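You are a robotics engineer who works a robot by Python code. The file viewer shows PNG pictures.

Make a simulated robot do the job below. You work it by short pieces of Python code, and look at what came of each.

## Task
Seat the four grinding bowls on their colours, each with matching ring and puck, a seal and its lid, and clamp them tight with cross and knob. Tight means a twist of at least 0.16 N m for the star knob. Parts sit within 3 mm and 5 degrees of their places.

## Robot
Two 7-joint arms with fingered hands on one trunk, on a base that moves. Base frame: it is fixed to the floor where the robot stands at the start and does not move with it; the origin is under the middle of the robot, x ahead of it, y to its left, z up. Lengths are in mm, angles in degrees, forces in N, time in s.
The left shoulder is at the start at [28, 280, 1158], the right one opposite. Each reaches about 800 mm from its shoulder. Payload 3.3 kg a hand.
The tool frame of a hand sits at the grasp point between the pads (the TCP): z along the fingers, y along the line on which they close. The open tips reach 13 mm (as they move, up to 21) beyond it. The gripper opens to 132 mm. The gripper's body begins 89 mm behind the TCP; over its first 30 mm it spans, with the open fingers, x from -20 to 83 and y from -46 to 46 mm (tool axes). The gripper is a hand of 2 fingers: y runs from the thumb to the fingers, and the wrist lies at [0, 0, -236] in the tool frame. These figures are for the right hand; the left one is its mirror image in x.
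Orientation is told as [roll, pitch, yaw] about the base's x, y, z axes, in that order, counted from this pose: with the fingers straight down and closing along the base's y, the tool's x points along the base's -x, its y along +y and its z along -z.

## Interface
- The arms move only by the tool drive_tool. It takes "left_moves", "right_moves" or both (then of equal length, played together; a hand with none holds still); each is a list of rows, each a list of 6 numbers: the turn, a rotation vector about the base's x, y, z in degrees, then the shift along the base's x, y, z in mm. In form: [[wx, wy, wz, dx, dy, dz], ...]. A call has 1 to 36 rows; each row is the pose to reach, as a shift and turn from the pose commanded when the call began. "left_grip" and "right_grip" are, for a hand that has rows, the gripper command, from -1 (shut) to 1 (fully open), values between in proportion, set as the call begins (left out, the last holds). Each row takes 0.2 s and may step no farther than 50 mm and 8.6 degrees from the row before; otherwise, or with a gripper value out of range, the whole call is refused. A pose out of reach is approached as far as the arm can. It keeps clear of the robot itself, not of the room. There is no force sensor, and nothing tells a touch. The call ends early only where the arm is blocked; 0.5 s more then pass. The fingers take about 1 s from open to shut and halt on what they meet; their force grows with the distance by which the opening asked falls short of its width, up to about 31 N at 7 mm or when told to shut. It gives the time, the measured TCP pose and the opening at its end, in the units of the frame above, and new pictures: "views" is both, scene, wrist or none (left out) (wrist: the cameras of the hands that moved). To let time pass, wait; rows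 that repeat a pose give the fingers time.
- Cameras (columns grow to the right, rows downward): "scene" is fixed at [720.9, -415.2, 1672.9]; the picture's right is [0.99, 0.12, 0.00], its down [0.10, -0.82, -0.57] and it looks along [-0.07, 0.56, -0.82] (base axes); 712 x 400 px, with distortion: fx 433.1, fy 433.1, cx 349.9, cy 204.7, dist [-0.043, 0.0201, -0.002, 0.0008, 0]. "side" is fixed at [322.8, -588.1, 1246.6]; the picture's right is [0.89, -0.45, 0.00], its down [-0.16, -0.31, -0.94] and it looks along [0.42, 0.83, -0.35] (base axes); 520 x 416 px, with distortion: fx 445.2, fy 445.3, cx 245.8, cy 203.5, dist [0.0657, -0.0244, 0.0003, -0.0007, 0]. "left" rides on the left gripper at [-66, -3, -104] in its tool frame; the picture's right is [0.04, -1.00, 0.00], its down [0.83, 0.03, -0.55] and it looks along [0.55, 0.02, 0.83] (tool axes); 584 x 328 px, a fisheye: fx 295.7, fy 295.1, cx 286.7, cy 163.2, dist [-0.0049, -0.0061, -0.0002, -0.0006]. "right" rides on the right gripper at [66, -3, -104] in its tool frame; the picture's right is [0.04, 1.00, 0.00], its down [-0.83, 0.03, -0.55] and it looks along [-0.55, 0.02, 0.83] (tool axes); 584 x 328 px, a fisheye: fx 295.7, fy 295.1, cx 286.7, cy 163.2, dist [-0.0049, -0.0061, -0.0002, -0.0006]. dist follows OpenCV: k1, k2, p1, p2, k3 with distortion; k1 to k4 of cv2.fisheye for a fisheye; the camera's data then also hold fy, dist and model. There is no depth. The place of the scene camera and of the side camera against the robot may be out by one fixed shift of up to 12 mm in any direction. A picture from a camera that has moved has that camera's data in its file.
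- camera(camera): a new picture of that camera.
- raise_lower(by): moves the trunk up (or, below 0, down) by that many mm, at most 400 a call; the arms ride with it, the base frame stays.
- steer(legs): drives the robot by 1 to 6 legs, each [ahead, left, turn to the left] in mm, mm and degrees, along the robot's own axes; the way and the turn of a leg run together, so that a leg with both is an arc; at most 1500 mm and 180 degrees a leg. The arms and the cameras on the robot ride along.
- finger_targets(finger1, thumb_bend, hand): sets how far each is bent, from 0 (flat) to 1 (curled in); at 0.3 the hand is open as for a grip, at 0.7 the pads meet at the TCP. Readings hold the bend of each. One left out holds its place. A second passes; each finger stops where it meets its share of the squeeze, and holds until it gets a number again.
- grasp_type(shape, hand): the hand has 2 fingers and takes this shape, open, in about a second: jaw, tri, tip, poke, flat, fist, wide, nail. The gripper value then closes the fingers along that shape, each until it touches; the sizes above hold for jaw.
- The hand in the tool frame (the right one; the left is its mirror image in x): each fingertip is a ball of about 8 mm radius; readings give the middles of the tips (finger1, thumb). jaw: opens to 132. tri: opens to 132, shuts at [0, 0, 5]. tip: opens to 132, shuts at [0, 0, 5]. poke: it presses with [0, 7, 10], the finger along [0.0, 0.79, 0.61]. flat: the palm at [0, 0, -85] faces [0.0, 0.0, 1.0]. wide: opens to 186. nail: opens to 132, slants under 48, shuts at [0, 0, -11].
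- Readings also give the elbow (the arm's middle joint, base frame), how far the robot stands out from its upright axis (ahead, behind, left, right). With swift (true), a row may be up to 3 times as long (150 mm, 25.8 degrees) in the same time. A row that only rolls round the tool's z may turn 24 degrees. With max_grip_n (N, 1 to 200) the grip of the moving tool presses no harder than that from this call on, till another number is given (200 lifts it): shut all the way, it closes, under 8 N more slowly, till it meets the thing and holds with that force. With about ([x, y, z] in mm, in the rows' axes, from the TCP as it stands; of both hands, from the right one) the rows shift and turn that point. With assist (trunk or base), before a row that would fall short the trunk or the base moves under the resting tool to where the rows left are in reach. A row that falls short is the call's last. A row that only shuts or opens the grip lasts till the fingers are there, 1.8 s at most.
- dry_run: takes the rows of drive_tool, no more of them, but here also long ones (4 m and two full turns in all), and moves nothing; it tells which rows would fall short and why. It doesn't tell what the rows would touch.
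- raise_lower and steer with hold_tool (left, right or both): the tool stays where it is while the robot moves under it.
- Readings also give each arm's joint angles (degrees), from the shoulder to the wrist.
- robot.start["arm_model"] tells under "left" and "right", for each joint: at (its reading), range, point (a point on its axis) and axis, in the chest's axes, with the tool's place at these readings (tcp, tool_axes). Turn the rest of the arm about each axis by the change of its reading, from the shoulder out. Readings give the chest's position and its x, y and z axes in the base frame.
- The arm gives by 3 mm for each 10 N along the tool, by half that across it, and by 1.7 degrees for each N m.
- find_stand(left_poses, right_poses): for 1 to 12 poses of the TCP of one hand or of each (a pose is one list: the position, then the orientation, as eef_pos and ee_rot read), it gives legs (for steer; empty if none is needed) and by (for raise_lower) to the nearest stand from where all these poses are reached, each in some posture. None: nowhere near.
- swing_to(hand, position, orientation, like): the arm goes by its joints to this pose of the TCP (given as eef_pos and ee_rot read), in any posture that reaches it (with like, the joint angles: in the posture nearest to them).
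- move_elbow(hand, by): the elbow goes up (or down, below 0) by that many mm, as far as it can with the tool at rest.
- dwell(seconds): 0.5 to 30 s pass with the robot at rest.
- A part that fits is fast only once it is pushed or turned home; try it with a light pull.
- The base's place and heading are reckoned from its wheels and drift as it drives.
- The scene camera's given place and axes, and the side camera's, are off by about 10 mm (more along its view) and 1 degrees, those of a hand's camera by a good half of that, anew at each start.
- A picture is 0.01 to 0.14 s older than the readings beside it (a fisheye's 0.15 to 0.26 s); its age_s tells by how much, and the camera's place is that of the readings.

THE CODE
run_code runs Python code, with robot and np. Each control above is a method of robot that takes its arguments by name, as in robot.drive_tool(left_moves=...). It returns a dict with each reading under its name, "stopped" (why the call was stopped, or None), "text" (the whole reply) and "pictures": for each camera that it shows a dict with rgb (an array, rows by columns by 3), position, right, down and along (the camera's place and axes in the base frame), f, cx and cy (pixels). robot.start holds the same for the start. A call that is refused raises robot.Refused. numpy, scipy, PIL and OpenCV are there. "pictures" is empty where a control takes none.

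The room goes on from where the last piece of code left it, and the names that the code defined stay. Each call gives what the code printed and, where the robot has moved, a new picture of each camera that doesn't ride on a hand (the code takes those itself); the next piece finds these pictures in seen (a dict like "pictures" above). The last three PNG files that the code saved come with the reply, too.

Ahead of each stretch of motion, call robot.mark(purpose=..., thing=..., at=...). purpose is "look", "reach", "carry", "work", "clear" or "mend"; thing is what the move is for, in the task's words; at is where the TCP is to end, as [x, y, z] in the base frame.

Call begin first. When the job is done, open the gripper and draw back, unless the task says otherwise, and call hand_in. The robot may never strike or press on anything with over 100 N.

Request:
begin()

```text
The code runs in /workdir/runs/start0.
time: 0.0
left_eef_pos: [441.6, 331.0, 1103.8]
left_ee_rot: [0.0, 0.1, 0.0]
left_finger_gap: 132.2
left_shape: jaw
left_bend: [0.3, 0.3]
left_fingertips: [[0.4, 74.7, 5.3], [0.1, -74.6, 4.7]]
left_joint angles: [144.4, 16.2, -144.7, 67.9, -83.6, 57.5, -150.4]
left_elbow: [221.6, 346.1, 1367.0]
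right_eef_pos: [391.5, -118.3, 1129.4]
right_ee_rot: [0.0, 0.0, 0.0]
right_finger_gap: 132.0
right_shape: jaw
right_bend: [0.3, 0.3]
right_fingertips: [[0.2, 74.0, 5.4], [-0.3, -74.2, 5.4]]
right_joint angles: [147.0, -3.0, -122.3, 70.4, -83.9, 62.1, 59.8]
right_elbow: [206.8, -241.6, 1386.3]
trunk travel left (down, up): [-439.0, 322.0]
robot x, y, heading: [0.0, -1.3, -0.2]
stands out: [533.0, 280.0, 420.0, 340.0]
chest position: [12.0, 1.2, 1158.4]
chest axes: [[0.9992, 0.0, -0.0407], [0.0, 1.0, -0.0009], [0.0407, 0.0009, 0.9992]]
at 0 s; pictures: scene, side
```

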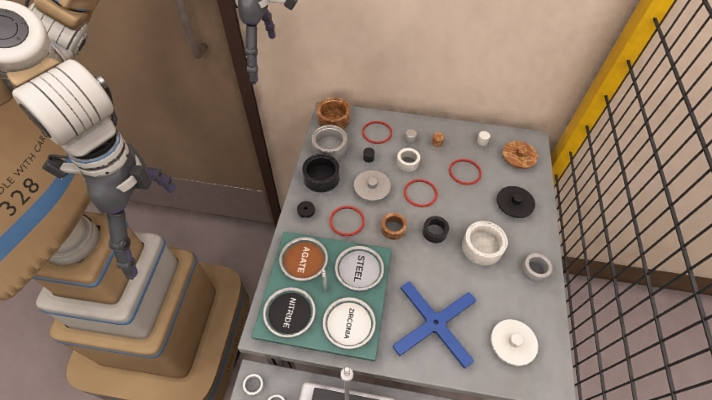

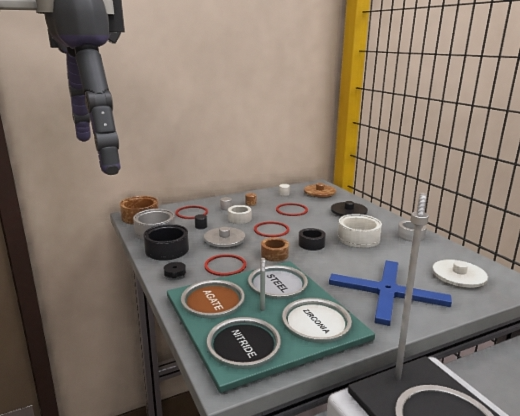

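```python
import cv2, os, json
from PIL import Image
print({k:v for k,v in robot.start.items() if k not in('pictures','text')})
P=robot.start['pictures']
for k,v in P.items():
    print(k,{a:(b if a!='rgb' else b.shape) for a,b in v.items()})
def save(img,name,scale=1,crop=None):
    if crop is not None:
        x0,y0,x1,y1=crop; img=img[y0:y1,x0:x1]
    if scale!=1: img=cv2.resize(img,None,fx=scale,fy=scale,interpolation=cv2.INTER_CUBIC)
    Image.fromarray(img).save(name)
save(P['scene']['rgb'],'a.png',4,(230,80,590,400))
save(P['side']['rgb'],'b.png',3.5,(100,160,520,416))
l=robot.camera(camera='left'); r=robot.camera(camera='right')
print(l.keys()); print(l['text'])
save(np.vstack([l['pictures']['left']['rgb'],r['pictures']['right']['rgb']]),'c.png',2)
print(os.getcwd(), os.listdir('.'))
```

```text
{'stopped': None, 'time': 0.0, 'left_eef_pos': [441.6, 331.0, 1103.8], 'left_ee_rot': [0.0, 0.1, 0.0], 'left_finger_gap': 132.2, 'left_shape': 'jaw', 'left_bend': [0.3, 0.3], 'left_fingertips': [[0.4, 74.7, 5.3], [0.1, -74.6, 4.7]], 'left_joint angles': [144.4, 16.2, -144.7, 67.9, -83.6, 57.5, -150.4], 'left_elbow': [221.6, 346.1, 1367.0], 'right_eef_pos': [391.5, -118.3, 1129.4], 'right_ee_rot': [0.0, 0.0, 0.0], 'right_finger_gap': 132.0, 'right_shape': 'jaw', 'right_bend': [0.3, 0.3], 'right_fingertips': [[0.2, 74.0, 5.4], [-0.3, -74.2, 5.4]], 'right_joint angles': [147.0, -3.0, -122.3, 70.4, -83.9, 62.1, 59.8], 'right_elbow': [206.8, -241.6, 1386.3], 'trunk travel left (down, up)': [-439.0, 322.0], 'robot x, y, heading': [0.0, -1.3, -0.2], 'stands out': [533.0, 280.0, 420.0, 340.0], 'chest position': [12.0, 1.2, 1158.4], 'chest axes': [[0.9992, 0.0, -0.0407], [0.0, 1.0, -0.0009], [0.0407, 0.0009, 0.9992]], 'arm_model': {'left': {'at': [144.44, 16.18, -144.72, 67.87, -83.6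, 57.49, -150.42], 'range': [[-66.0, 170.0], [-23.0, 147.0], [-147.0, 147.0], [2.0, 144.0], [-84.0, 84.0], [-115.0, 115.0], [-172.0, 172.0]], 'point': [[15.5, 213.1, 1.0], [15.5, 279.2, 1.1], [64.0, 303.4, 69.6], [198.7, 344.4, 219.7], [385.8, 276.6, 239.7], [416.9, 328.6, 203.0], [419.3, 328.7, 148.1]], 'axis': [[0.0, -1.0, -0.0009], [-0.8158, -0.0006, 0.5783], [-0.5554, -0.2779, -0.7838], [0.3396, 0.7845, -0.5188], [-0.2285, -0.4663, -0.8546], [-0.8688, 0.4937, -0.0371], [-0.0433, -0.0013, 0.9991]], 'slides': [False, False, False, False, False, False, False], 'tcp': [427.2, 328.9, -33.1], 'tool_axes': [[-0.9991, 0.0001, -0.0433], [0.0, 1.0, 0.0013], [0.0433, 0.0013, -0.9991]]}, 'right': {'at': [147.05, -2.95, -122.3, 70.42, -83.91, 62.08, 59.83], 'range': [[-66.0, 170.0], [-23.0, 147.0], [-147.0, 147.0], [2.0, 144.0], [-84.0, 84.0], [-115.0, 115.0], [-172.0, 172.0]], 'point': [[15.5, -215.2, 0.6], [15.5, -281.3, 0.6], [62.7, -276.8, 74.0], [184.8, -242.6, 236.0], [310.5, -88.3, 256.7], [365.9, -119.8, 226.0], [368.3, -119.8, 171.0]], 'axis': [[0.0, -1.0, -0.0009], [0.8412, 0.0005, -0.5407], [0.5399, 0.0507, 0.8402], [-0.7259, 0.5333, 0.4343], [0.3659, -0.2352, 0.9004], [0.502, 0.8646, 0.0218], [0.0436, -0.0001, -0.999]], 'slides': [False, False, False, False, False, False, False], 'tcp': [376.2, -119.8, -10.2], 'tool_axes': [[-0.999, -0.0001, -0.0436], [-0.0001, 1.0, -0.0001], [0.0436, -0.0001, -0.999]]}}}
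scene {'position': array([ 720.9, -415.2, 1672.9]), 'right': array([0.9925, 0.1221, 0.    ]), 'down': array([ 0.1005, -0.8169, -0.568 ]), 'along': array([-0.0694,  0.5638, -0.823 ]), 'f': 433.1, 'cx': 349.9, 'cy': 204.7, 'fy': 433.1, 'dist': array([-0.043 ,  0.0201, -0.002 ,  0.0008,  0.    ]), 'model': 'radial', 'age_s': 0.102, 'rgb': (400, 712, 3)}
right {'position': array([ 324. , -121. , 1233.6]), 'right': array([-4.100e-02,  9.992e-01, -8.000e-04]), 'down': array([0.8331, 0.0347, 0.552 ]), 'along': array([ 0.5515,  0.022 , -0.8338]), 'f': 295.7, 'cx': 286.7, 'cy': 163.2, 'fy': 295.1, 'dist': array([-0.0049, -0.0061, -0.0002, -0.0006]), 'model': 'fisheye', 'age_s': 0.212, 'rgb': (328, 584, 3)}
left {'position': array([ 508.7,  328.2, 1206.8]), 'right': array([-4.330e-02, -9.991e-01,  9.000e-04]), 'down': array([-0.8315,  0.0366,  0.5543]), 'along': array([-0.5538,  0.0233, -0.8323]), 'f': 295.7, 'cx': 286.7, 'cy': 163.2, 'fy': 295.1, 'dist': array([-0.0049, -0.0061, -0.0002, -0.0006]), 'model': 'fisheye', 'age_s': 0.245, 'rgb': (328, 584, 3)}
side {'position': array([ 322.8, -588.1, 1246.6]), 'right': array([ 0.8922, -0.4517,  0.    ]), 'down': array([-0.1594, -0.3149, -0.9356]), 'along': array([ 0.4226,  0.8348, -0.353 ]), 'f': 445.2, 'cx': 245.8, 'cy': 203.5, 'fy': 445.3, 'dist': array([ 0.0657, -0.0244,  0.0003, -0.0007,  0.    ]), 'model': 'radial', 'age_s': 0.138, 'rgb': (416, 520, 3)}
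dict_keys(['stopped', 'text', 'taken', 'pictures'])
taken
/workdir/runs/start0 ['now.json', '.link', '.new', 'a.png', '.mark', 'c.png', '.shown', 'printed.txt', 'pics', 'b.png']
at 0 s; pictures: a.png, b.png, c.png
```

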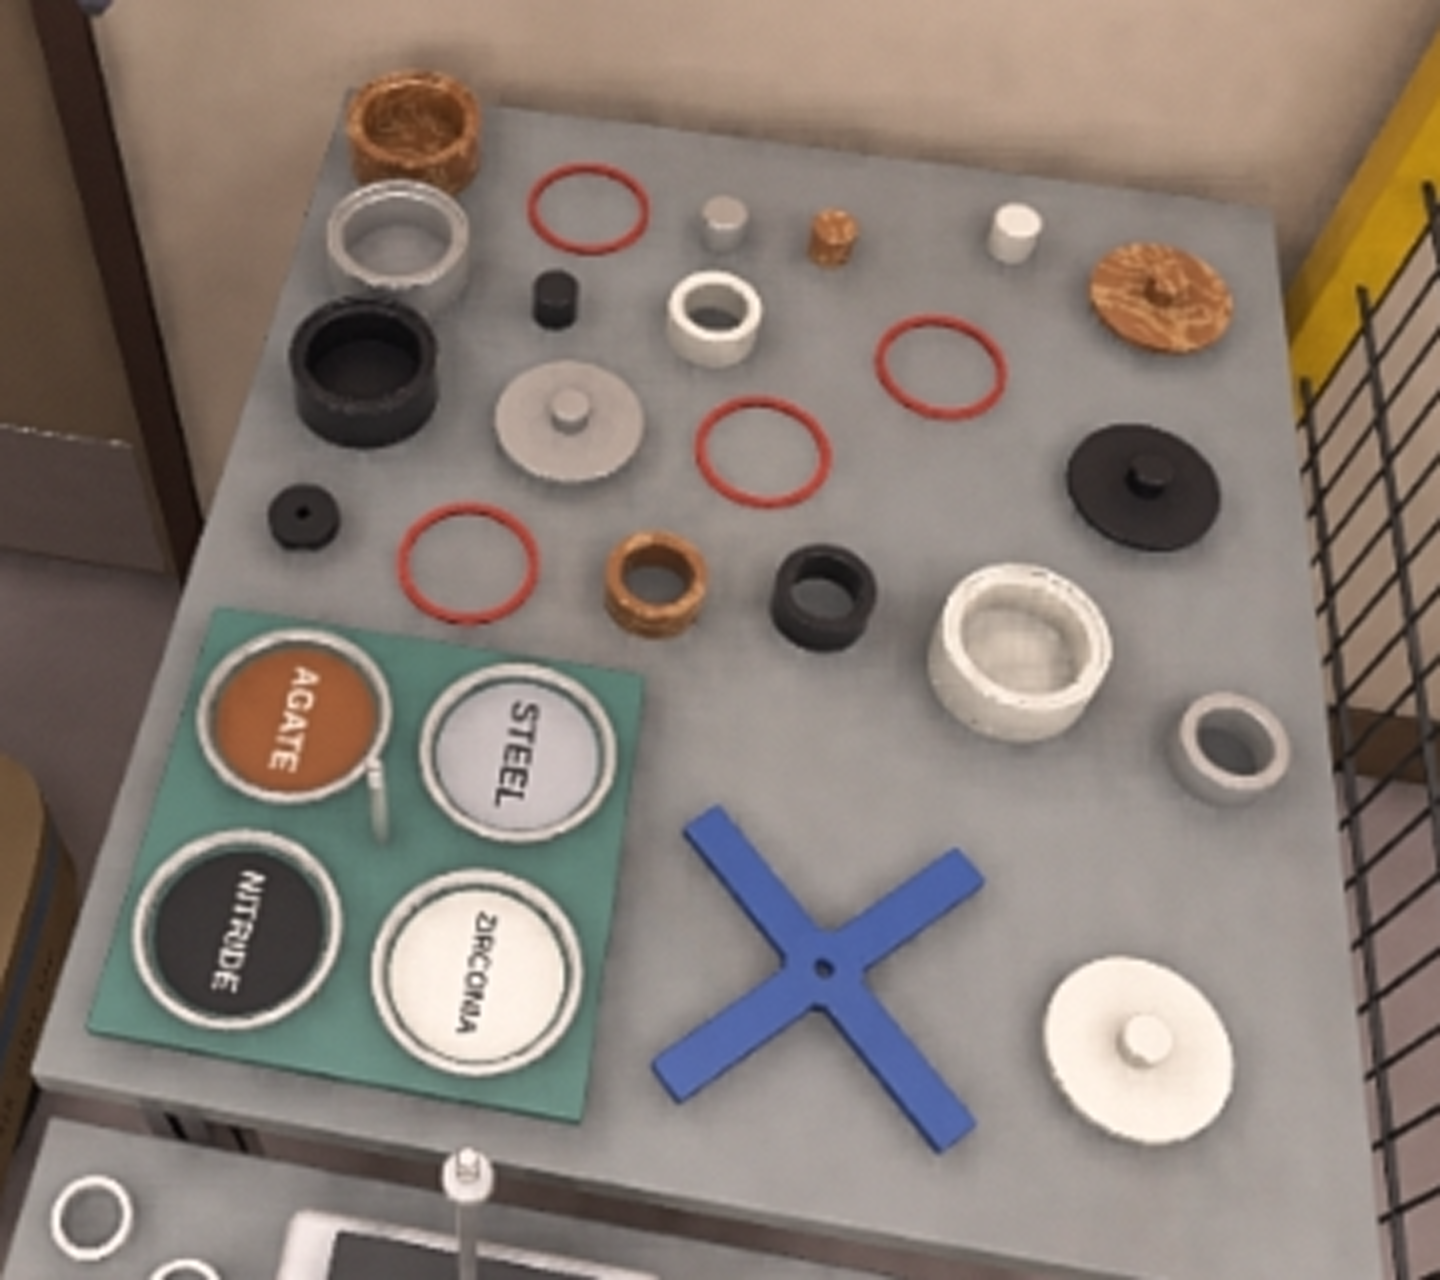

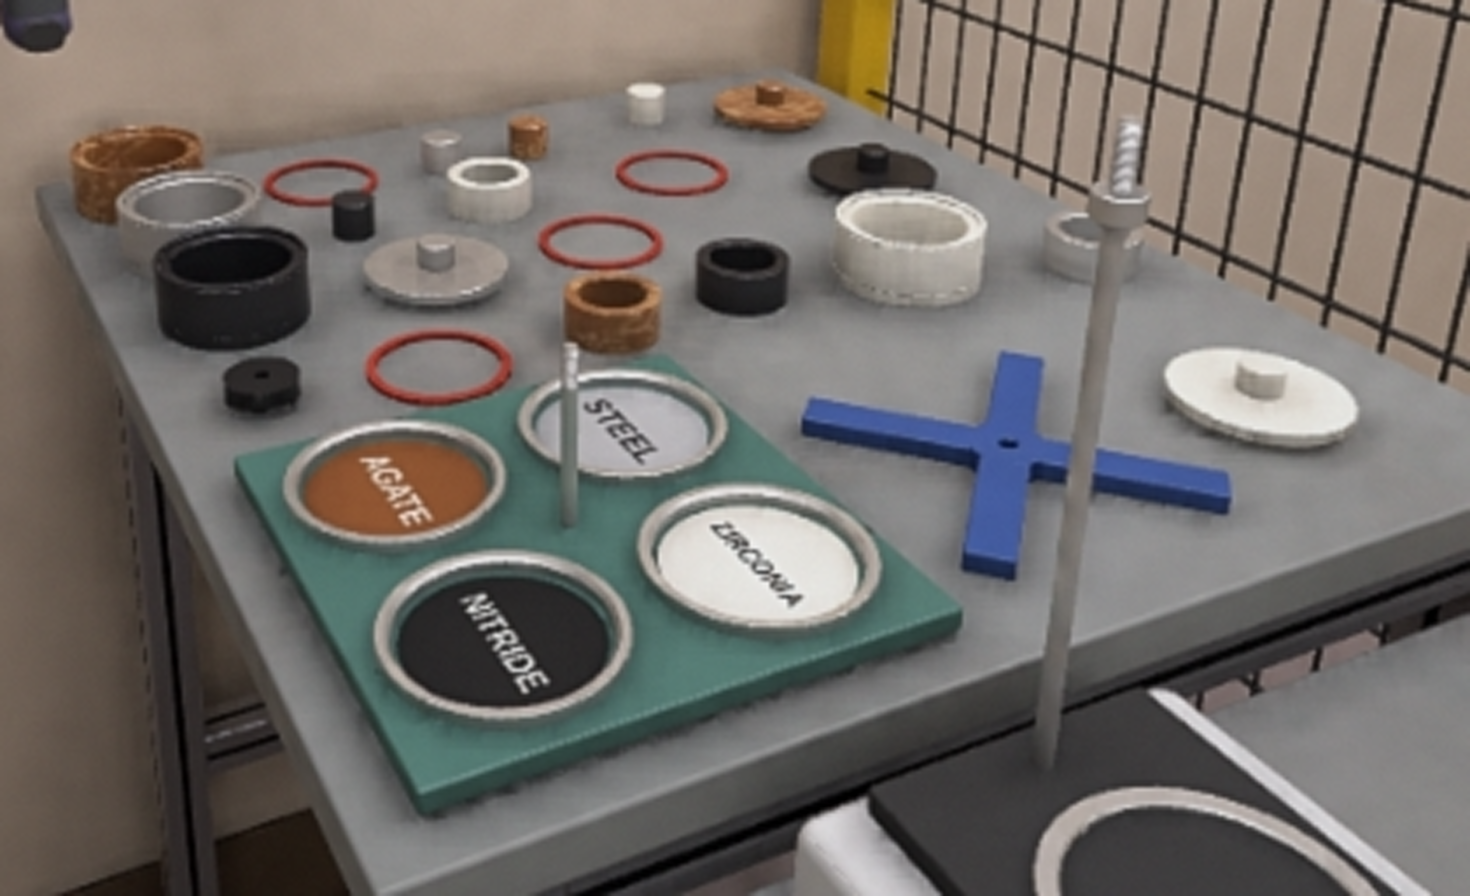

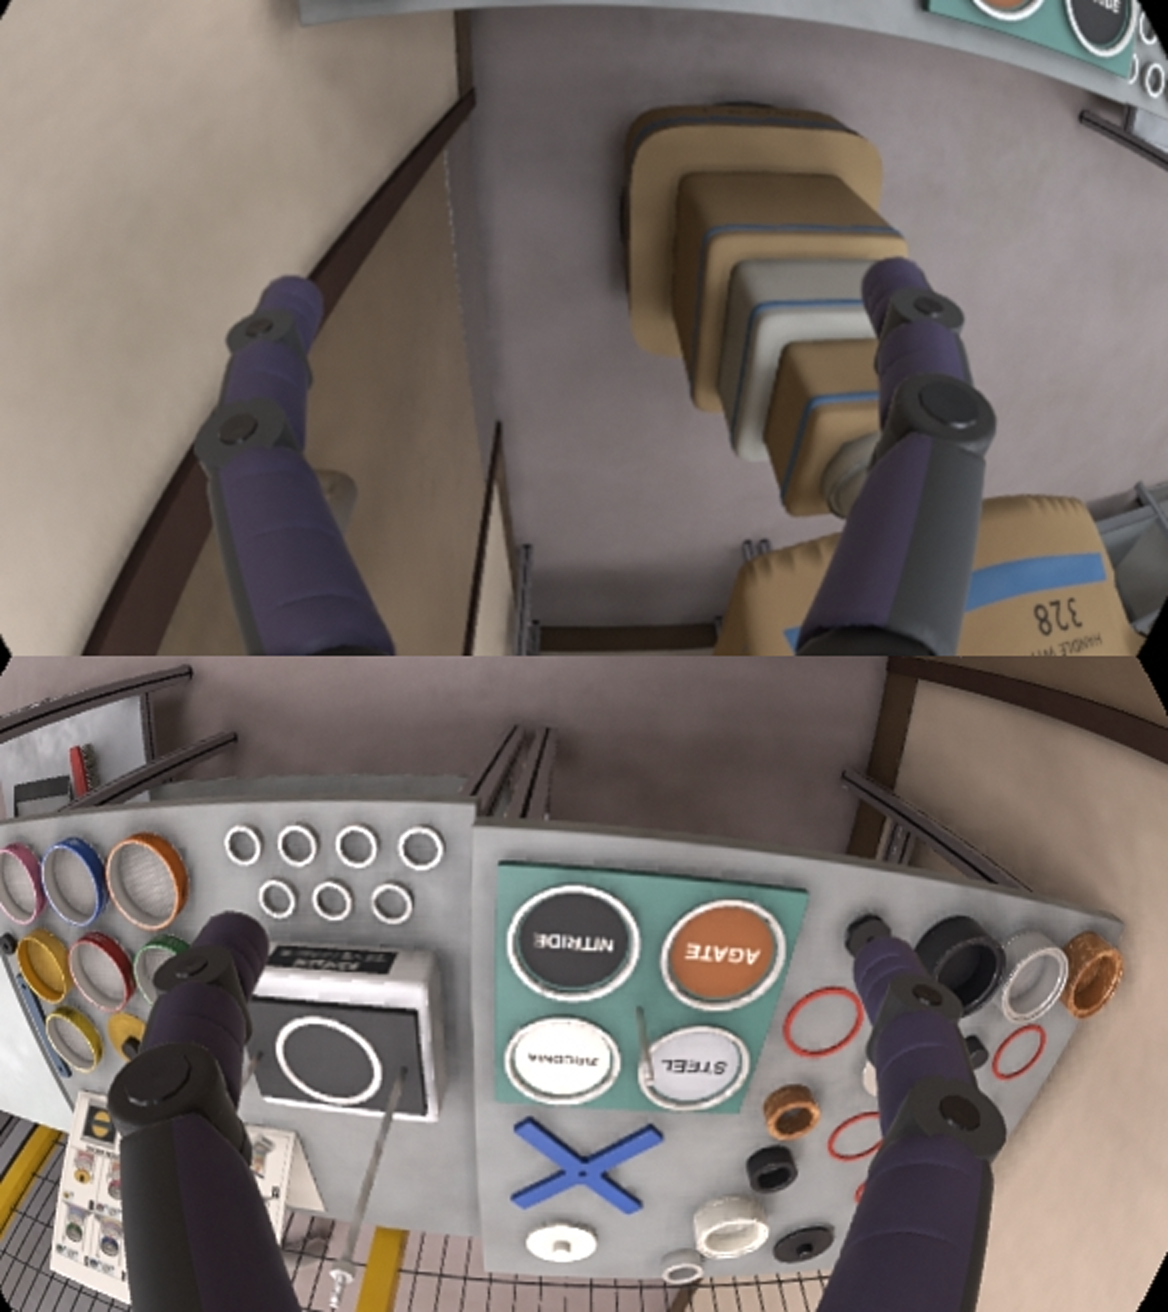

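```python
from scipy.spatial.transform import Rotation as Rot
from scipy.optimize import least_squares
def grab(cam,n=4):
    ims=[];d=None
    for i in range(n):
        d=robot.camera(camera=cam)['pictures'][cam]; ims.append(d['rgb'].astype(np.float32))
    d=dict(d); d['rgb']=np.clip(np.mean(ims,0)+.5,0,255).astype(np.uint8); d['std']=float(np.std(ims,0).mean()); return d
def camR(c):
    M=np.array([c['right'],c['down'],c['along']],float)
    U,S,Vt=np.linalg.svd(M); return U@Vt
def proj(c,X):
    X=np.atleast_2d(np.array(X,float)); R=c['R'] if 'R' in c else camR(c)
    p=(X-np.array(c['position']))@R.T
    d=c['dist']
    if c['model']=='fisheye':
        r=np.hypot(p[:,0],p[:,1]); th=np.arctan2(r,p[:,2]); td=th*(1+d[0]*th**2+d[1]*th**4+d[2]*th**6+d[3]*th**8)
        s=td/np.maximum(r,1e-9); x=p[:,0]*s; y=p[:,1]*s
    else:
        a=p[:,0]/p[:,2]; b=p[:,1]/p[:,2]; r2=a*a+b*b; k=1+d[0]*r2+d[1]*r2**2+d[4]*r2**3
        x=a*k+2*d[2]*a*b+d[3]*(r2+2*a*a); y=b*k+d[2]*(r2+2*b*b)+2*d[3]*a*b
    return np.stack([c['f']*x+c['cx'],c['fy']*y+c['cy']],1)
def ray(c,uv):
    uv=np.atleast_2d(np.array(uv,float)); R=c['R'] if 'R' in c else camR(c)
    x=(uv[:,0]-c['cx'])/c['f']; y=(uv[:,1]-c['cy'])/c['fy']; d=c['dist']
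    if c['model']=='fisheye':
        td=np.hypot(x,y); th=td.copy()
        for i in range(20): th=td/(1+d[0]*th**2+d[1]*th**4+d[2]*th**6+d[3]*th**8)
        s=np.sin(th)/np.maximum(td,1e-9); v=np.stack([x*s,y*s,np.cos(th)],1)
    else:
        a=x.copy();b=y.copy()
        for i in range(30):
            r2=a*a+b*b; k=1+d[0]*r2+d[1]*r2**2+d[4]*r2**3
            a=(x-(2*d[2]*a*b+d[3]*(r2+2*a*a)))/k; b=(y-(d[2]*(r2+2*b*b)+2*d[3]*a*b))/k
        v=np.stack([a,b,np.ones_like(a)],1); v/=np.linalg.norm(v,axis=1)[:,None]
    return v@R
def onz(c,uv,z):
    v=ray(c,uv); p=np.array(c['position']); t=(z-p[2])/v[:,2]; return p+v*t[:,None]
def tri(obs):
    A=np.zeros((3,3));b=np.zeros(3)
    for c,uv in obs:
        v=ray(c,uv)[0]; M=np.eye(3)-np.outer(v,v); A+=M; b+=M@np.array(c['position'])
    X=np.linalg.solve(A,b); return X,[np.round(proj(c,X)[0]-uv,1) for c,uv in obs]
S0=grab('scene',8); D0=grab('side',8); R0=grab('right',8); L0=grab('left',8)
print(S0['std'],D0['std'],R0['std'])
def un(x,y,sc,x0,y0): return np.array([(x+.5)/sc-.5+x0,(y+.5)/sc-.5+y0])
sc_=lambda x,y: un(x,y,4,230,80); sd_=lambda x,y: un(x,y,3.5,100,160); rr_=lambda x,y: un(x,y-656,2,0,0)
pts={'agate':((295,716),(394,482),(722,953)),'steel':((518,752),(622,423),(693,1067)),'nitr':((238,929),(504,632),(573,941)),'zirc':((477,971),(759,555),(562,1060)),
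'crosshole':((824,968),(1008,442),(583,1173)),'postbase':((381,838),(570,523),(640,1010)),'posttop':((373,763),(571,346),(649,1085)),'zlidtop':((1146,1036),(1261,367),(562,1251)),
'cornerNear':((89,1028),(423,797),(499,864)),'cornerA':((217,606),(236,459),(807,891)),'cornerZ':((581,1117),(962,606),(497,1101)),
'seal1':((469,563),(439,367),(823,1021)),'seal4':((589,209),(321,182),(1019,1051))}
for k,(a,b,c) in pts.items():
    X,e=tri([(S0,sc_(*a)),(D0,sd_(*b)),(R0,rr_(*c))]); X2,e2=tri([(S0,sc_(*a)),(D0,sd_(*b))])
    print(k,X.round(1),e,X2.round(1))
save(R0['rgb'],'a.png',4,(230,70,584,328))
save(R0['rgb'],'b.png',4,(0,60,260,328))
save(S0['rgb'],'c.png',2)
```

```text
0.6905081868171692 0.6904218792915344 3.064894676208496
agate [562.8   9.9 830.9] [array([-1.6, -1.2]), array([0.1, 3.3]), array([0.5, 3.4])] [565.    7.5 836.1]
steel [686.3   4.3 831.7] [array([-1.4, -1.8]), array([0.3, 3.7]), array([-0. ,  3.2])] [687.2   0.  839.2]
nitr [ 557.7 -112.9  831.3] [array([-0.8, -1.4]), array([-1.4,  3.8]), array([-0.3,  3.8])] [ 560.  -116.7  838.6]
zirc [ 681.1 -118.7  832. ] [array([-0.6, -1.9]), array([-0.8,  4.1]), array([-0.7,  3.3])] [ 681.5 -123.5  841. ]
crosshole [853.6 -91.7 826.4] [array([-0.9, -3.1]), array([0.4, 4.4]), array([-1. ,  2.6])] [851.2 -98.1 837.2]
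postbase [622.4 -53.5 828.9] [array([-0.5, -1.4]), array([-0.7,  2.8]), array([-0.6,  2.5])] [623.3 -57.7 835.4]
posttop [622.7 -54.6 920.8] [array([-0.8, -1.7]), array([0.2, 2.8]), array([-0.5,  2.3])] [623.3 -57.9 925.5]
zlidtop [1007.9 -111.4  839.8] [array([-1.2, -4. ]), array([0.9, 4.9]), array([-1.1,  2.5])] [1002.3 -118.7  852.6]
cornerNear [ 495.  -171.2  824.7] [array([-0.1, -0.9]), array([-2.1,  2.7]), array([-0.6,  2.7])] [ 496.9 -174.3  830.5]
cornerA [504.7  74.9 825. ] [array([-1.6, -0.4]), array([-0.1,  2.7]), array([1.2, 3.5])] [507.2  74.2 828.7]
cornerZ [ 740.  -181.9  828.4] [array([-0.2, -2.5]), array([-0.7,  4.3]), array([-1.2,  2.6])] [ 739.  -187.   838.2]
seal1 [642.5 131.8 813.2] [array([-1.6, -1.4]), array([0.7, 3.1]), array([0.4, 2.8])] [643.9 128.3 819.2]
seal4 [685.5 431.1 811.1] [array([-2.1, -2. ]), array([1.8, 2.9]), array([0.4, 2. ])] [686.2 425.8 817. ]
at 0 s; pictures: a.png, b.png, c.png
```

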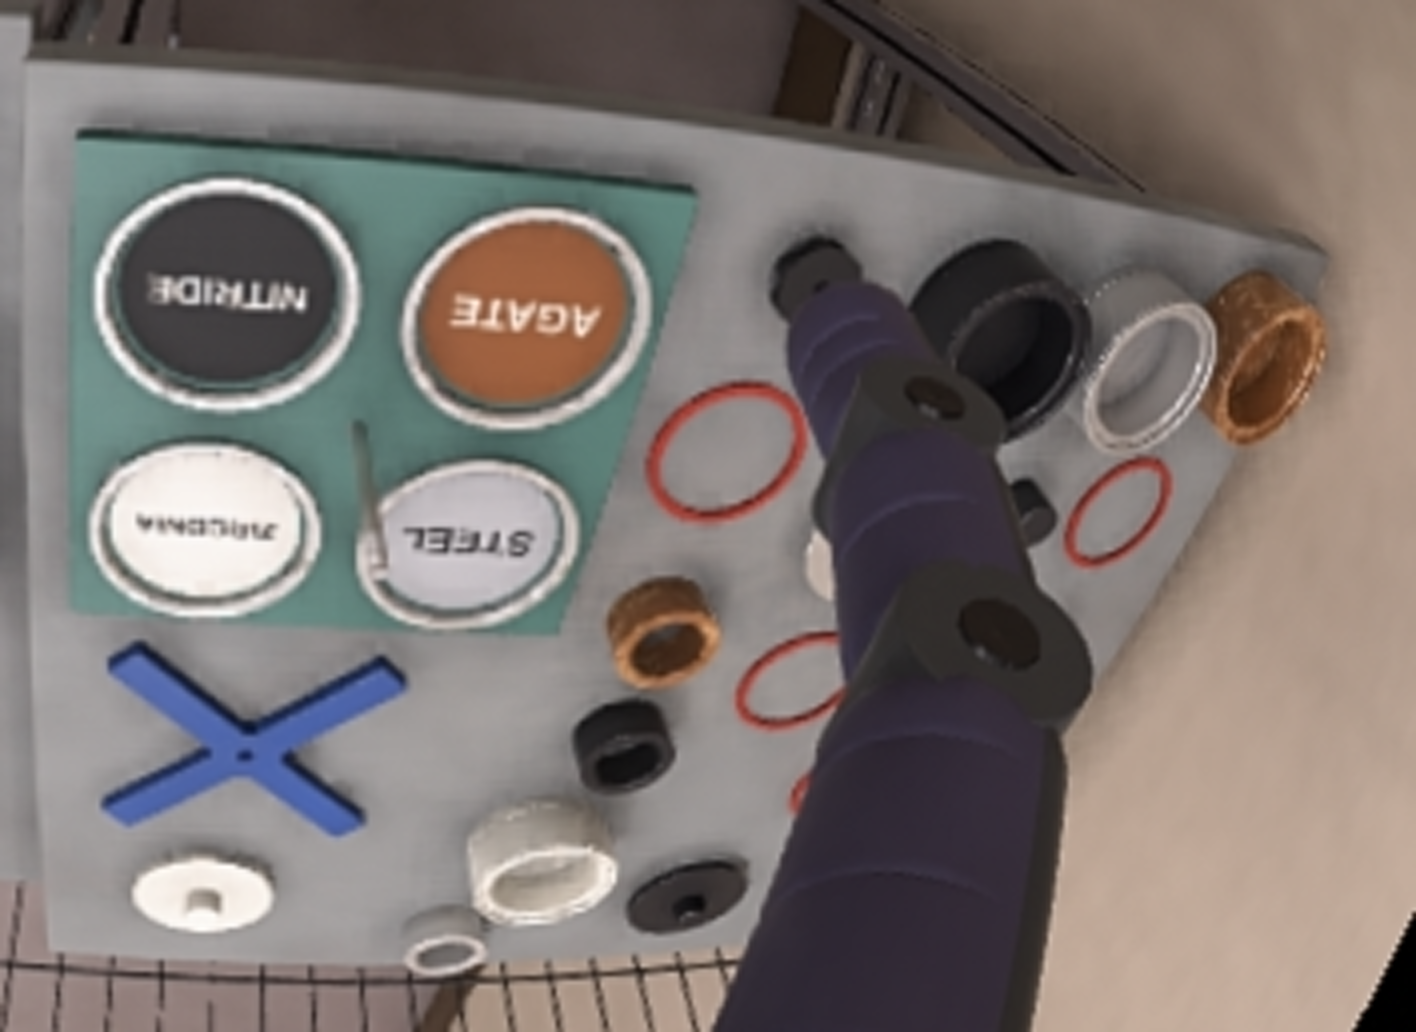

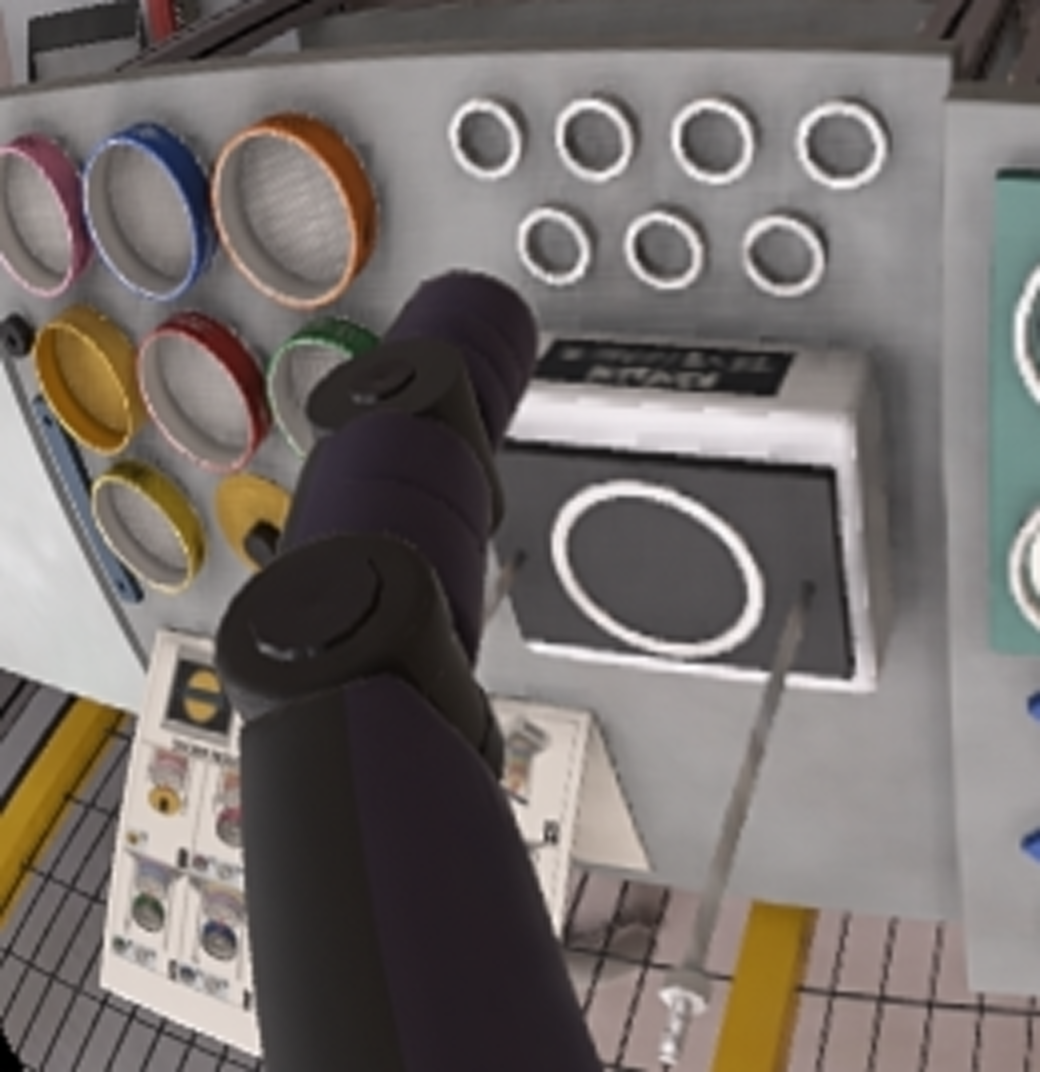

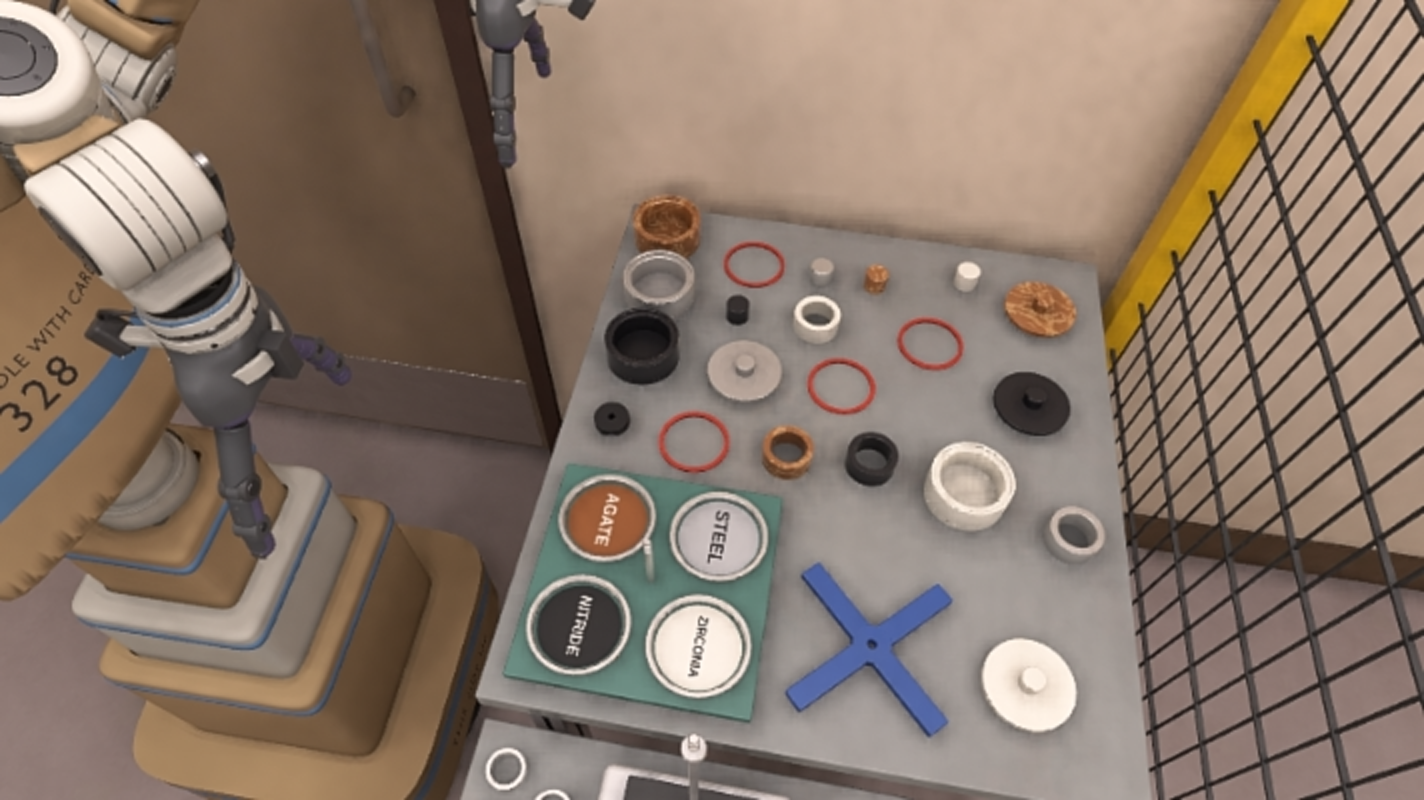

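```python
def gam(im,g=0.6): return (255*(im/255.)**g).astype(np.uint8)
def zoom(img,crop,scale,g=1):
    x0,y0,x1,y1=crop; im=cv2.resize(img[y0:y1,x0:x1],None,fx=scale,fy=scale,interpolation=cv2.INTER_LANCZOS4); return gam(im,g) if g!=1 else im
Image.fromarray(zoom(D0['rgb'],(110,185,300,300),8,0.7)).save('a.png')
Image.fromarray(zoom(D0['rgb'],(290,175,500,330),7,1)).save('b.png')
Image.fromarray(zoom(S0['rgb'],(290,90,460,250),8,0.7)).save('c.png')
```

```text
at 0 s; pictures: a.png, b.png, c.png
```

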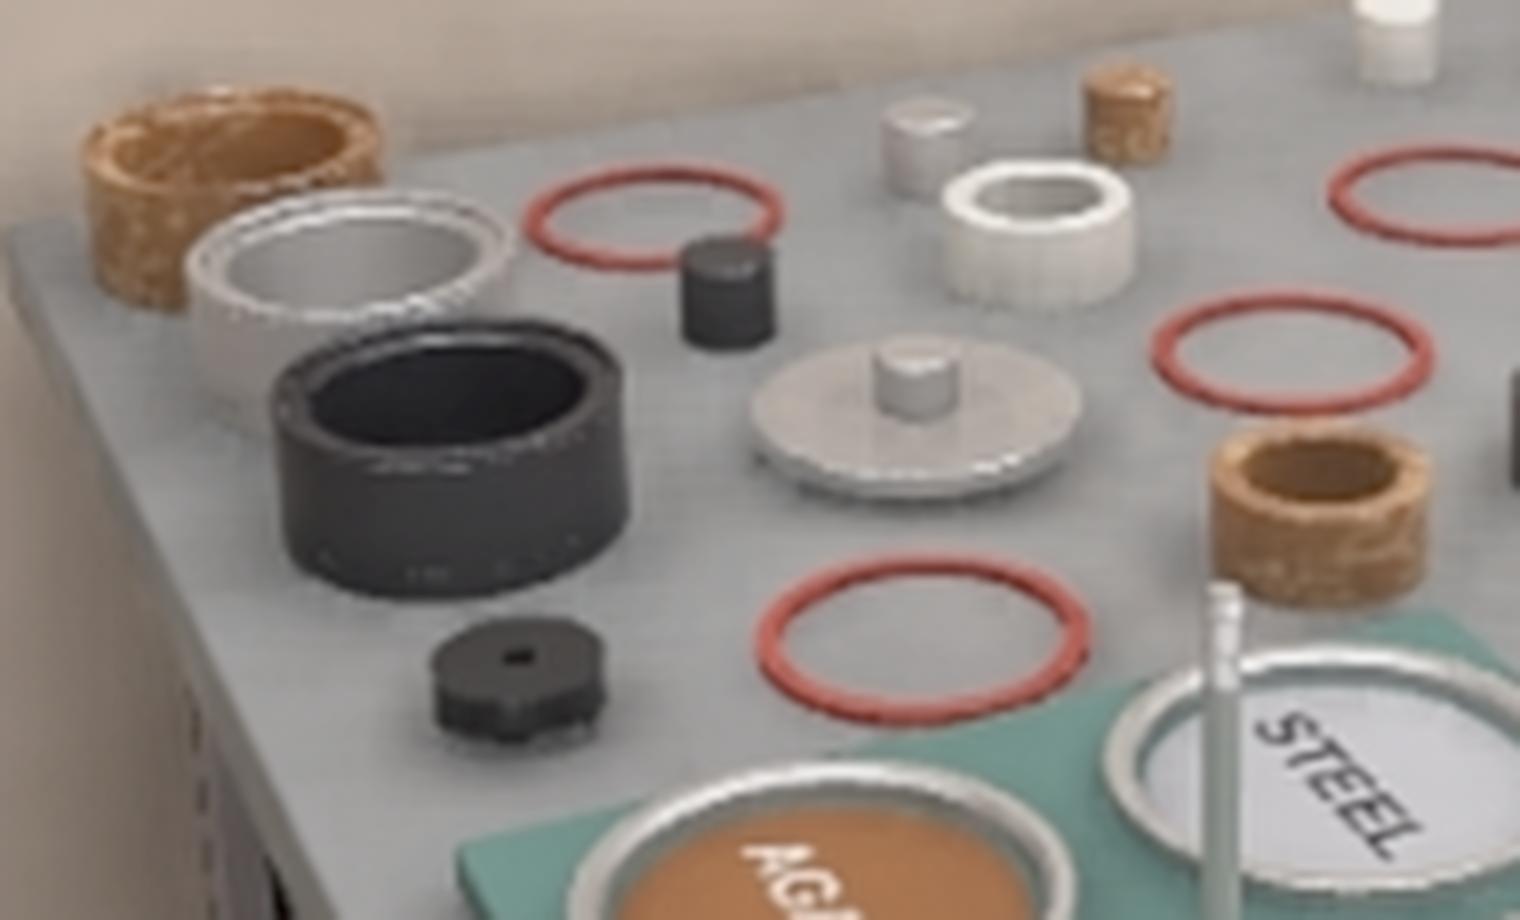

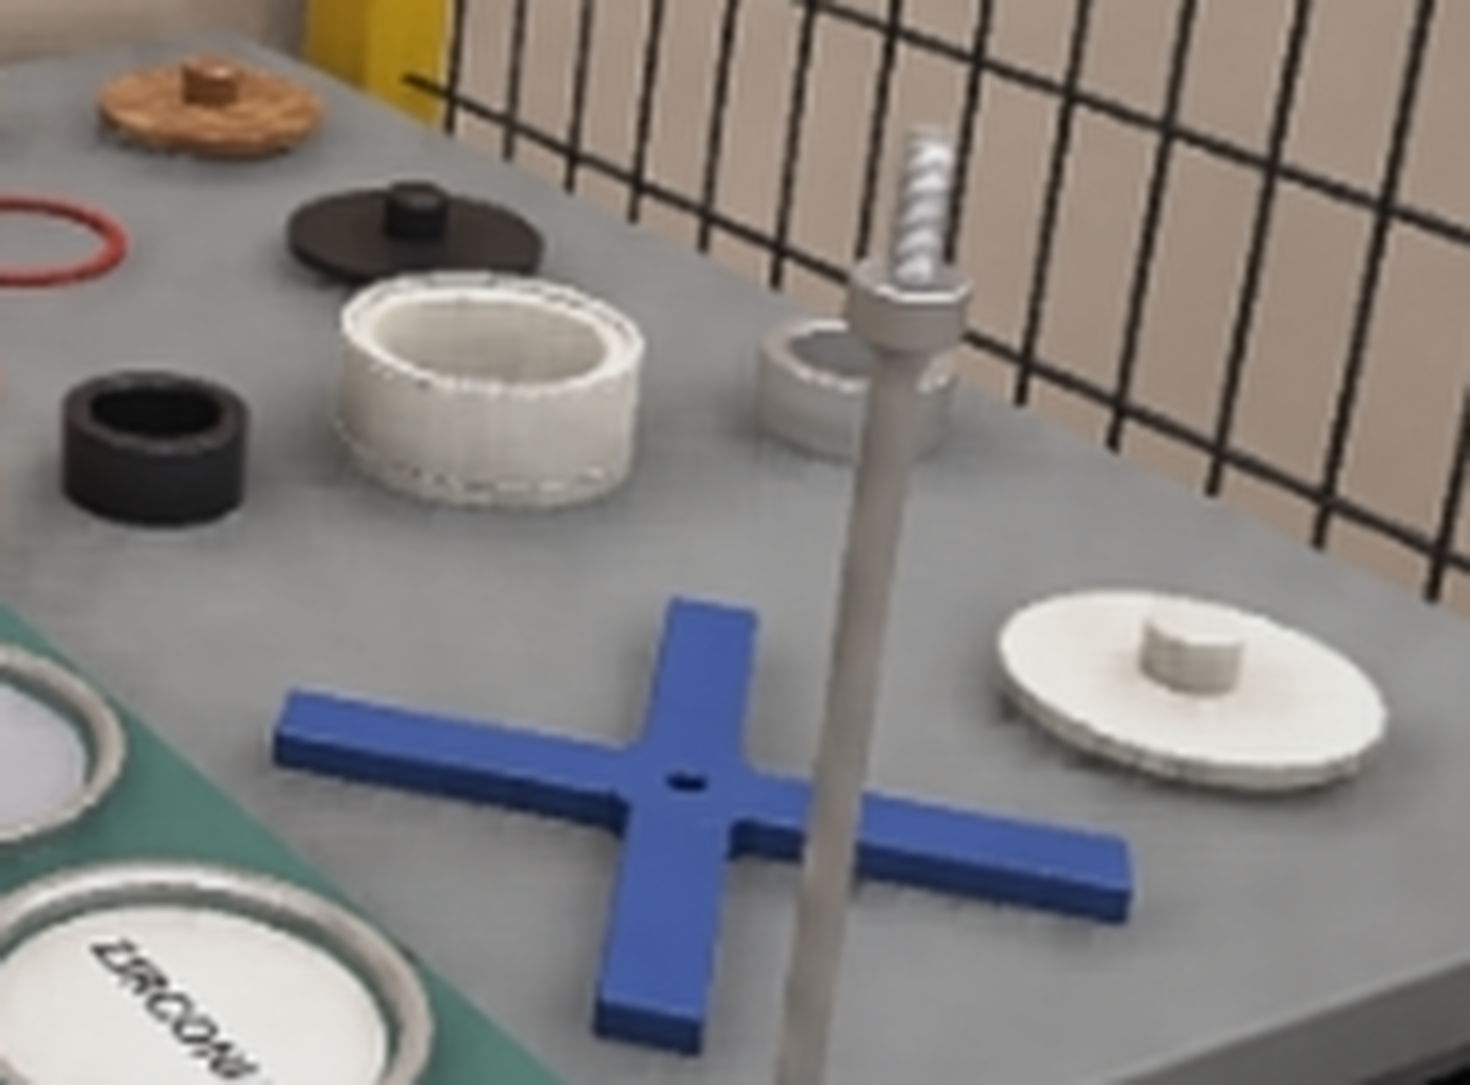

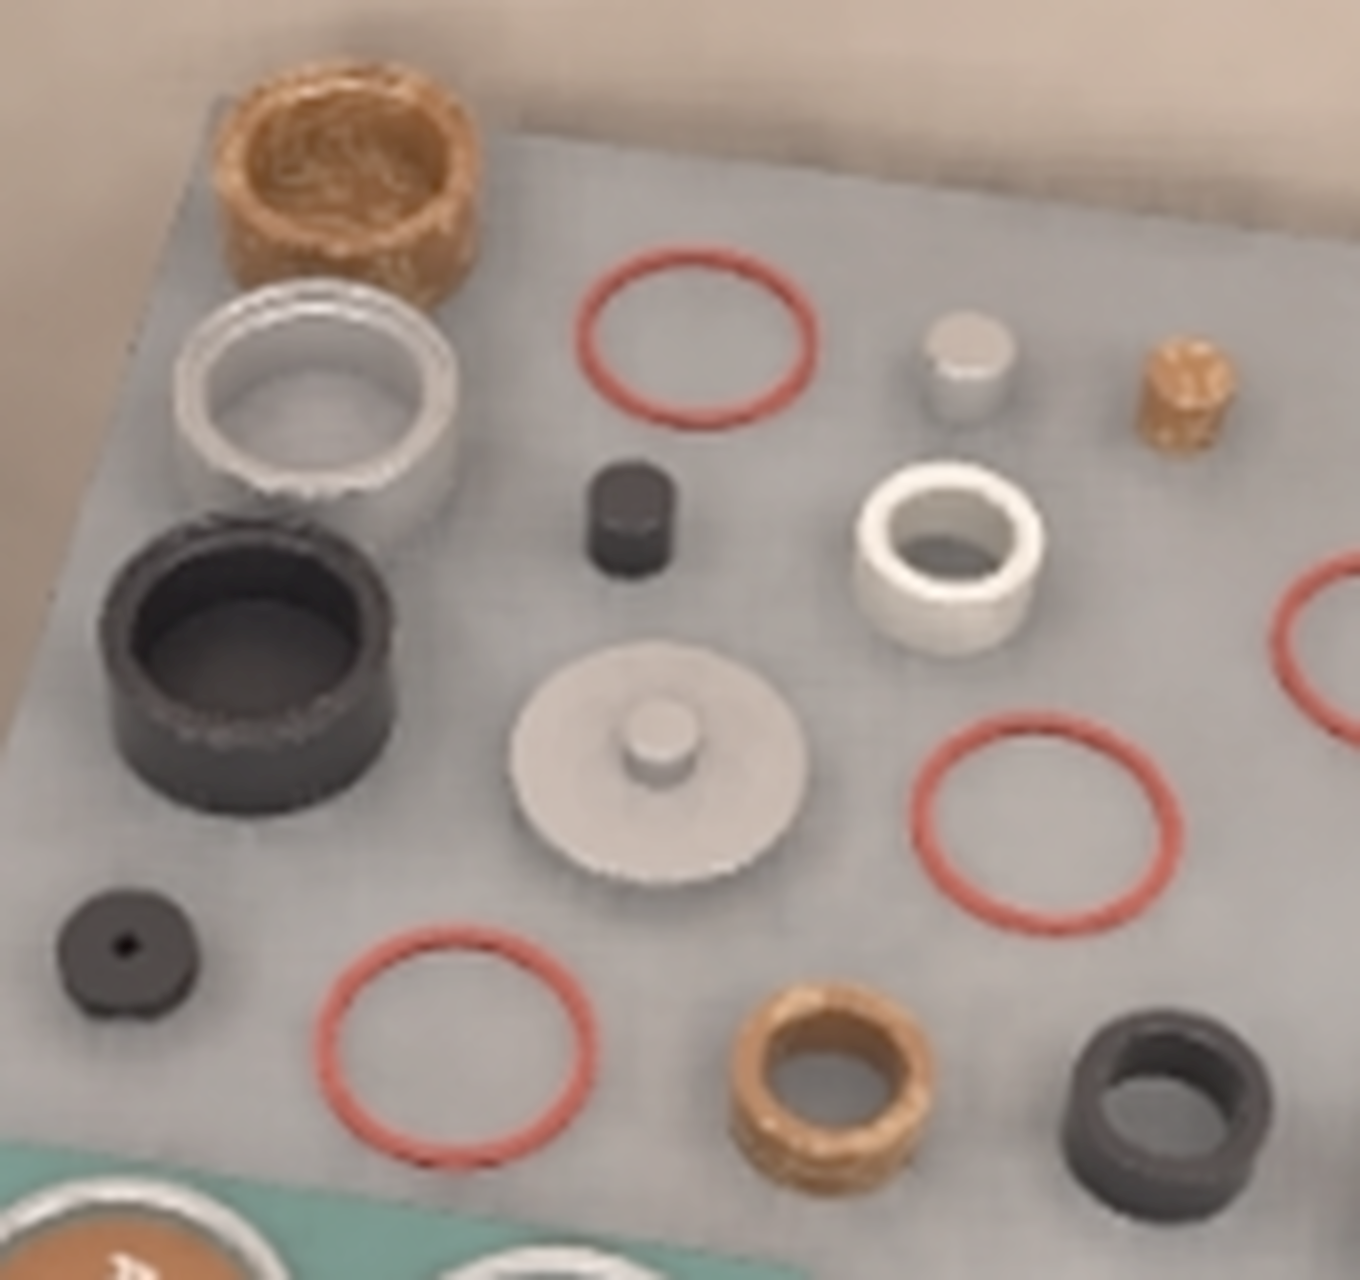

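```python
R0m=np.diag([-1.,1,-1])
def rotm(rpy): return Rot.from_euler('xyz',rpy,degrees=True).as_matrix()@R0m
CORR={k:np.zeros(6) for k in ['scene','side','left','right']}
def cc(v,corr=None):
    corr=CORR[v['grp']] if corr is None else corr
    c=dict(v); R=camR(v); c['position']=np.array(v['position'])+R.T@corr[:3]
    c['R']=Rot.from_rotvec(np.radians(corr[3:])).as_matrix()@R; return c
S0['grp']='scene';D0['grp']='side';R0['grp']='right';L0['grp']='left'
rq_=lambda x,y: un(x,y,4,230,70)
PT={ # name:(height class, scene, side, right)
'bA':('bowl',(414,120),(137,149),(1274,370)),'bS':('bowl',(398,235),(189,200),(1150,377)),'bN':('bowl',(365,357),(231,258),None),'bZ':('bowl',(1025,636),(911,216),(549,881)),
'rZ':('ring',(715,306),(489,174),None),'rA':('ring',(657,574),(613,293),(667,648)),'rN':('ring',(825,587),(743,258),(628,762)),'rS':('ring',(1234,741),(1093,229),(447,954)),
'pS':('puck',(725,215),(441,139),None),'pA':('puck',(834,227),(529,123),None),'pZ':('puck',(1018,221),(646,89),None),'pN':('puck',(556,287),(353,200),None),
'lS':('lid',(571,405),(436,243),None),'lA':('lid',(1164,283),(770,87),None),'lN':('lid',(1152,468),(874,150),(691,916)),'lZ':('lid',(1146,1036),(1261,367),(205,915)),
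's1':('seal',(469,563),(439,367),(727,452)),'s2':('seal',(763,452),(601,241),None),'s3':('seal',(941,367),(672,172),None),'s4':('seal',(589,209),(321,182),(1119,512)),
'knob':('knob',(303,513),(262,375),None),'cross':('cross',(824,968),(1008,442),(246,755)),
'post':('post',(373,763),(571,346),(379,570)),
'c1':('plate',(89,1028),(423,797),(77,138)),'c2':('plate',(217,606),(236,459),(695,193)),'c3':('plate',(581,1117),(962,606),(72,612)),'c4':('plate',(645,676),(672,357),(559,634)),
'x1':('cross',(719,805),None,(406,680)),'x2':('cross',(683,829),None,(386,662)),
}
del PT['x1'],PT['x2']
names=list(PT); cls=sorted({v[0] for v in PT.values()})
def res(p):
    co={g:p[i*6:i*6+6] for i,g in enumerate(['scene','side','right'])}
    H=dict(zip(cls,p[18:18+len(cls)])); xy=p[18+len(cls):].reshape(-1,2)
    cs=[cc(S0,co['scene']),cc(D0,co['side']),cc(R0,co['right'])]; out=[]
    for n,q in zip(names,xy):
        X=[*q,H[PT[n][0]]]
        for c,f,o in zip(cs,[sc_,sd_,rq_],PT[n][1:]):
            if o: out+=list((proj(c,X)[0]-f(*o))/0.4)
    for g,s in [('scene',(9,0.7)),('side',(9,0.7)),('right',(3.5,0.4))]:
        out+=list(co[g][:3]/s[0])+list(co[g][3:]/s[1])
    return np.array(out)
p0=np.r_[np.zeros(18),[835]*len(cls),np.concatenate([onz(S0,sc_(*PT[n][1]),835)[0,:2] for n in names])]
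o=least_squares(res,p0,loss='soft_l1'); p=o.x
print(np.sqrt(np.mean(o.fun**2)),p[:18].round(2).reshape(3,6)); print(dict(zip(cls,p[18:18+len(cls)].round(1))))
XY=dict(zip(names,p[18+len(cls):].reshape(-1,2)))
for n in names: print(n,XY[n].round(1))
for i,g in enumerate(['scene','side','right']): CORR[g]=p[i*6:i*6+6].copy()
```

```text
0.6073766212973508 [[ 3.74 -1.67  2.2   0.08  0.66  0.69]
 [-4.54  5.66 -0.33  0.47 -0.26 -0.6 ]
 [-0.47  0.6  -0.55 -0.26  0.13 -0.03]]
{'bowl': np.float64(845.3), 'cross': np.float64(817.7), 'knob': np.float64(823.4), 'lid': np.float64(831.1), 'plate': np.float64(819.5), 'post': np.float64(913.0), 'puck': np.float64(830.6), 'ring': np.float64(831.6), 'seal': np.float64(807.7)}
bA [553.9 458.1]
bS [561.2 350.1]
bN [557.  248.2]
bZ [953.2 102.4]
rZ [769.3 329.1]
rA [748.9 123. ]
rN [844.7 127.6]
rS [1066.9   59.4]
pS [770.5 411. ]
pA [843.5 409.6]
pZ [964.6 433. ]
pN [667.2 332. ]
lS [686.8 238.5]
lA [1056.5  389.8]
lN [1037.   236.9]
lZ [1008.2 -110.7]
s1 [638.6 130.6]
s2 [807.2 236.2]
s3 [917.1 319.2]
s4 [679.7 426.4]
knob [538.1 142.3]
cross [852.4 -91.6]
post [619.6 -54.7]
c1 [ 491.7 -173.7]
c2 [501.   73.5]
c3 [ 738.8 -182.6]
c4 [749.   62.9]
at 0 s; pictures: none, as the robot has not moved
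```

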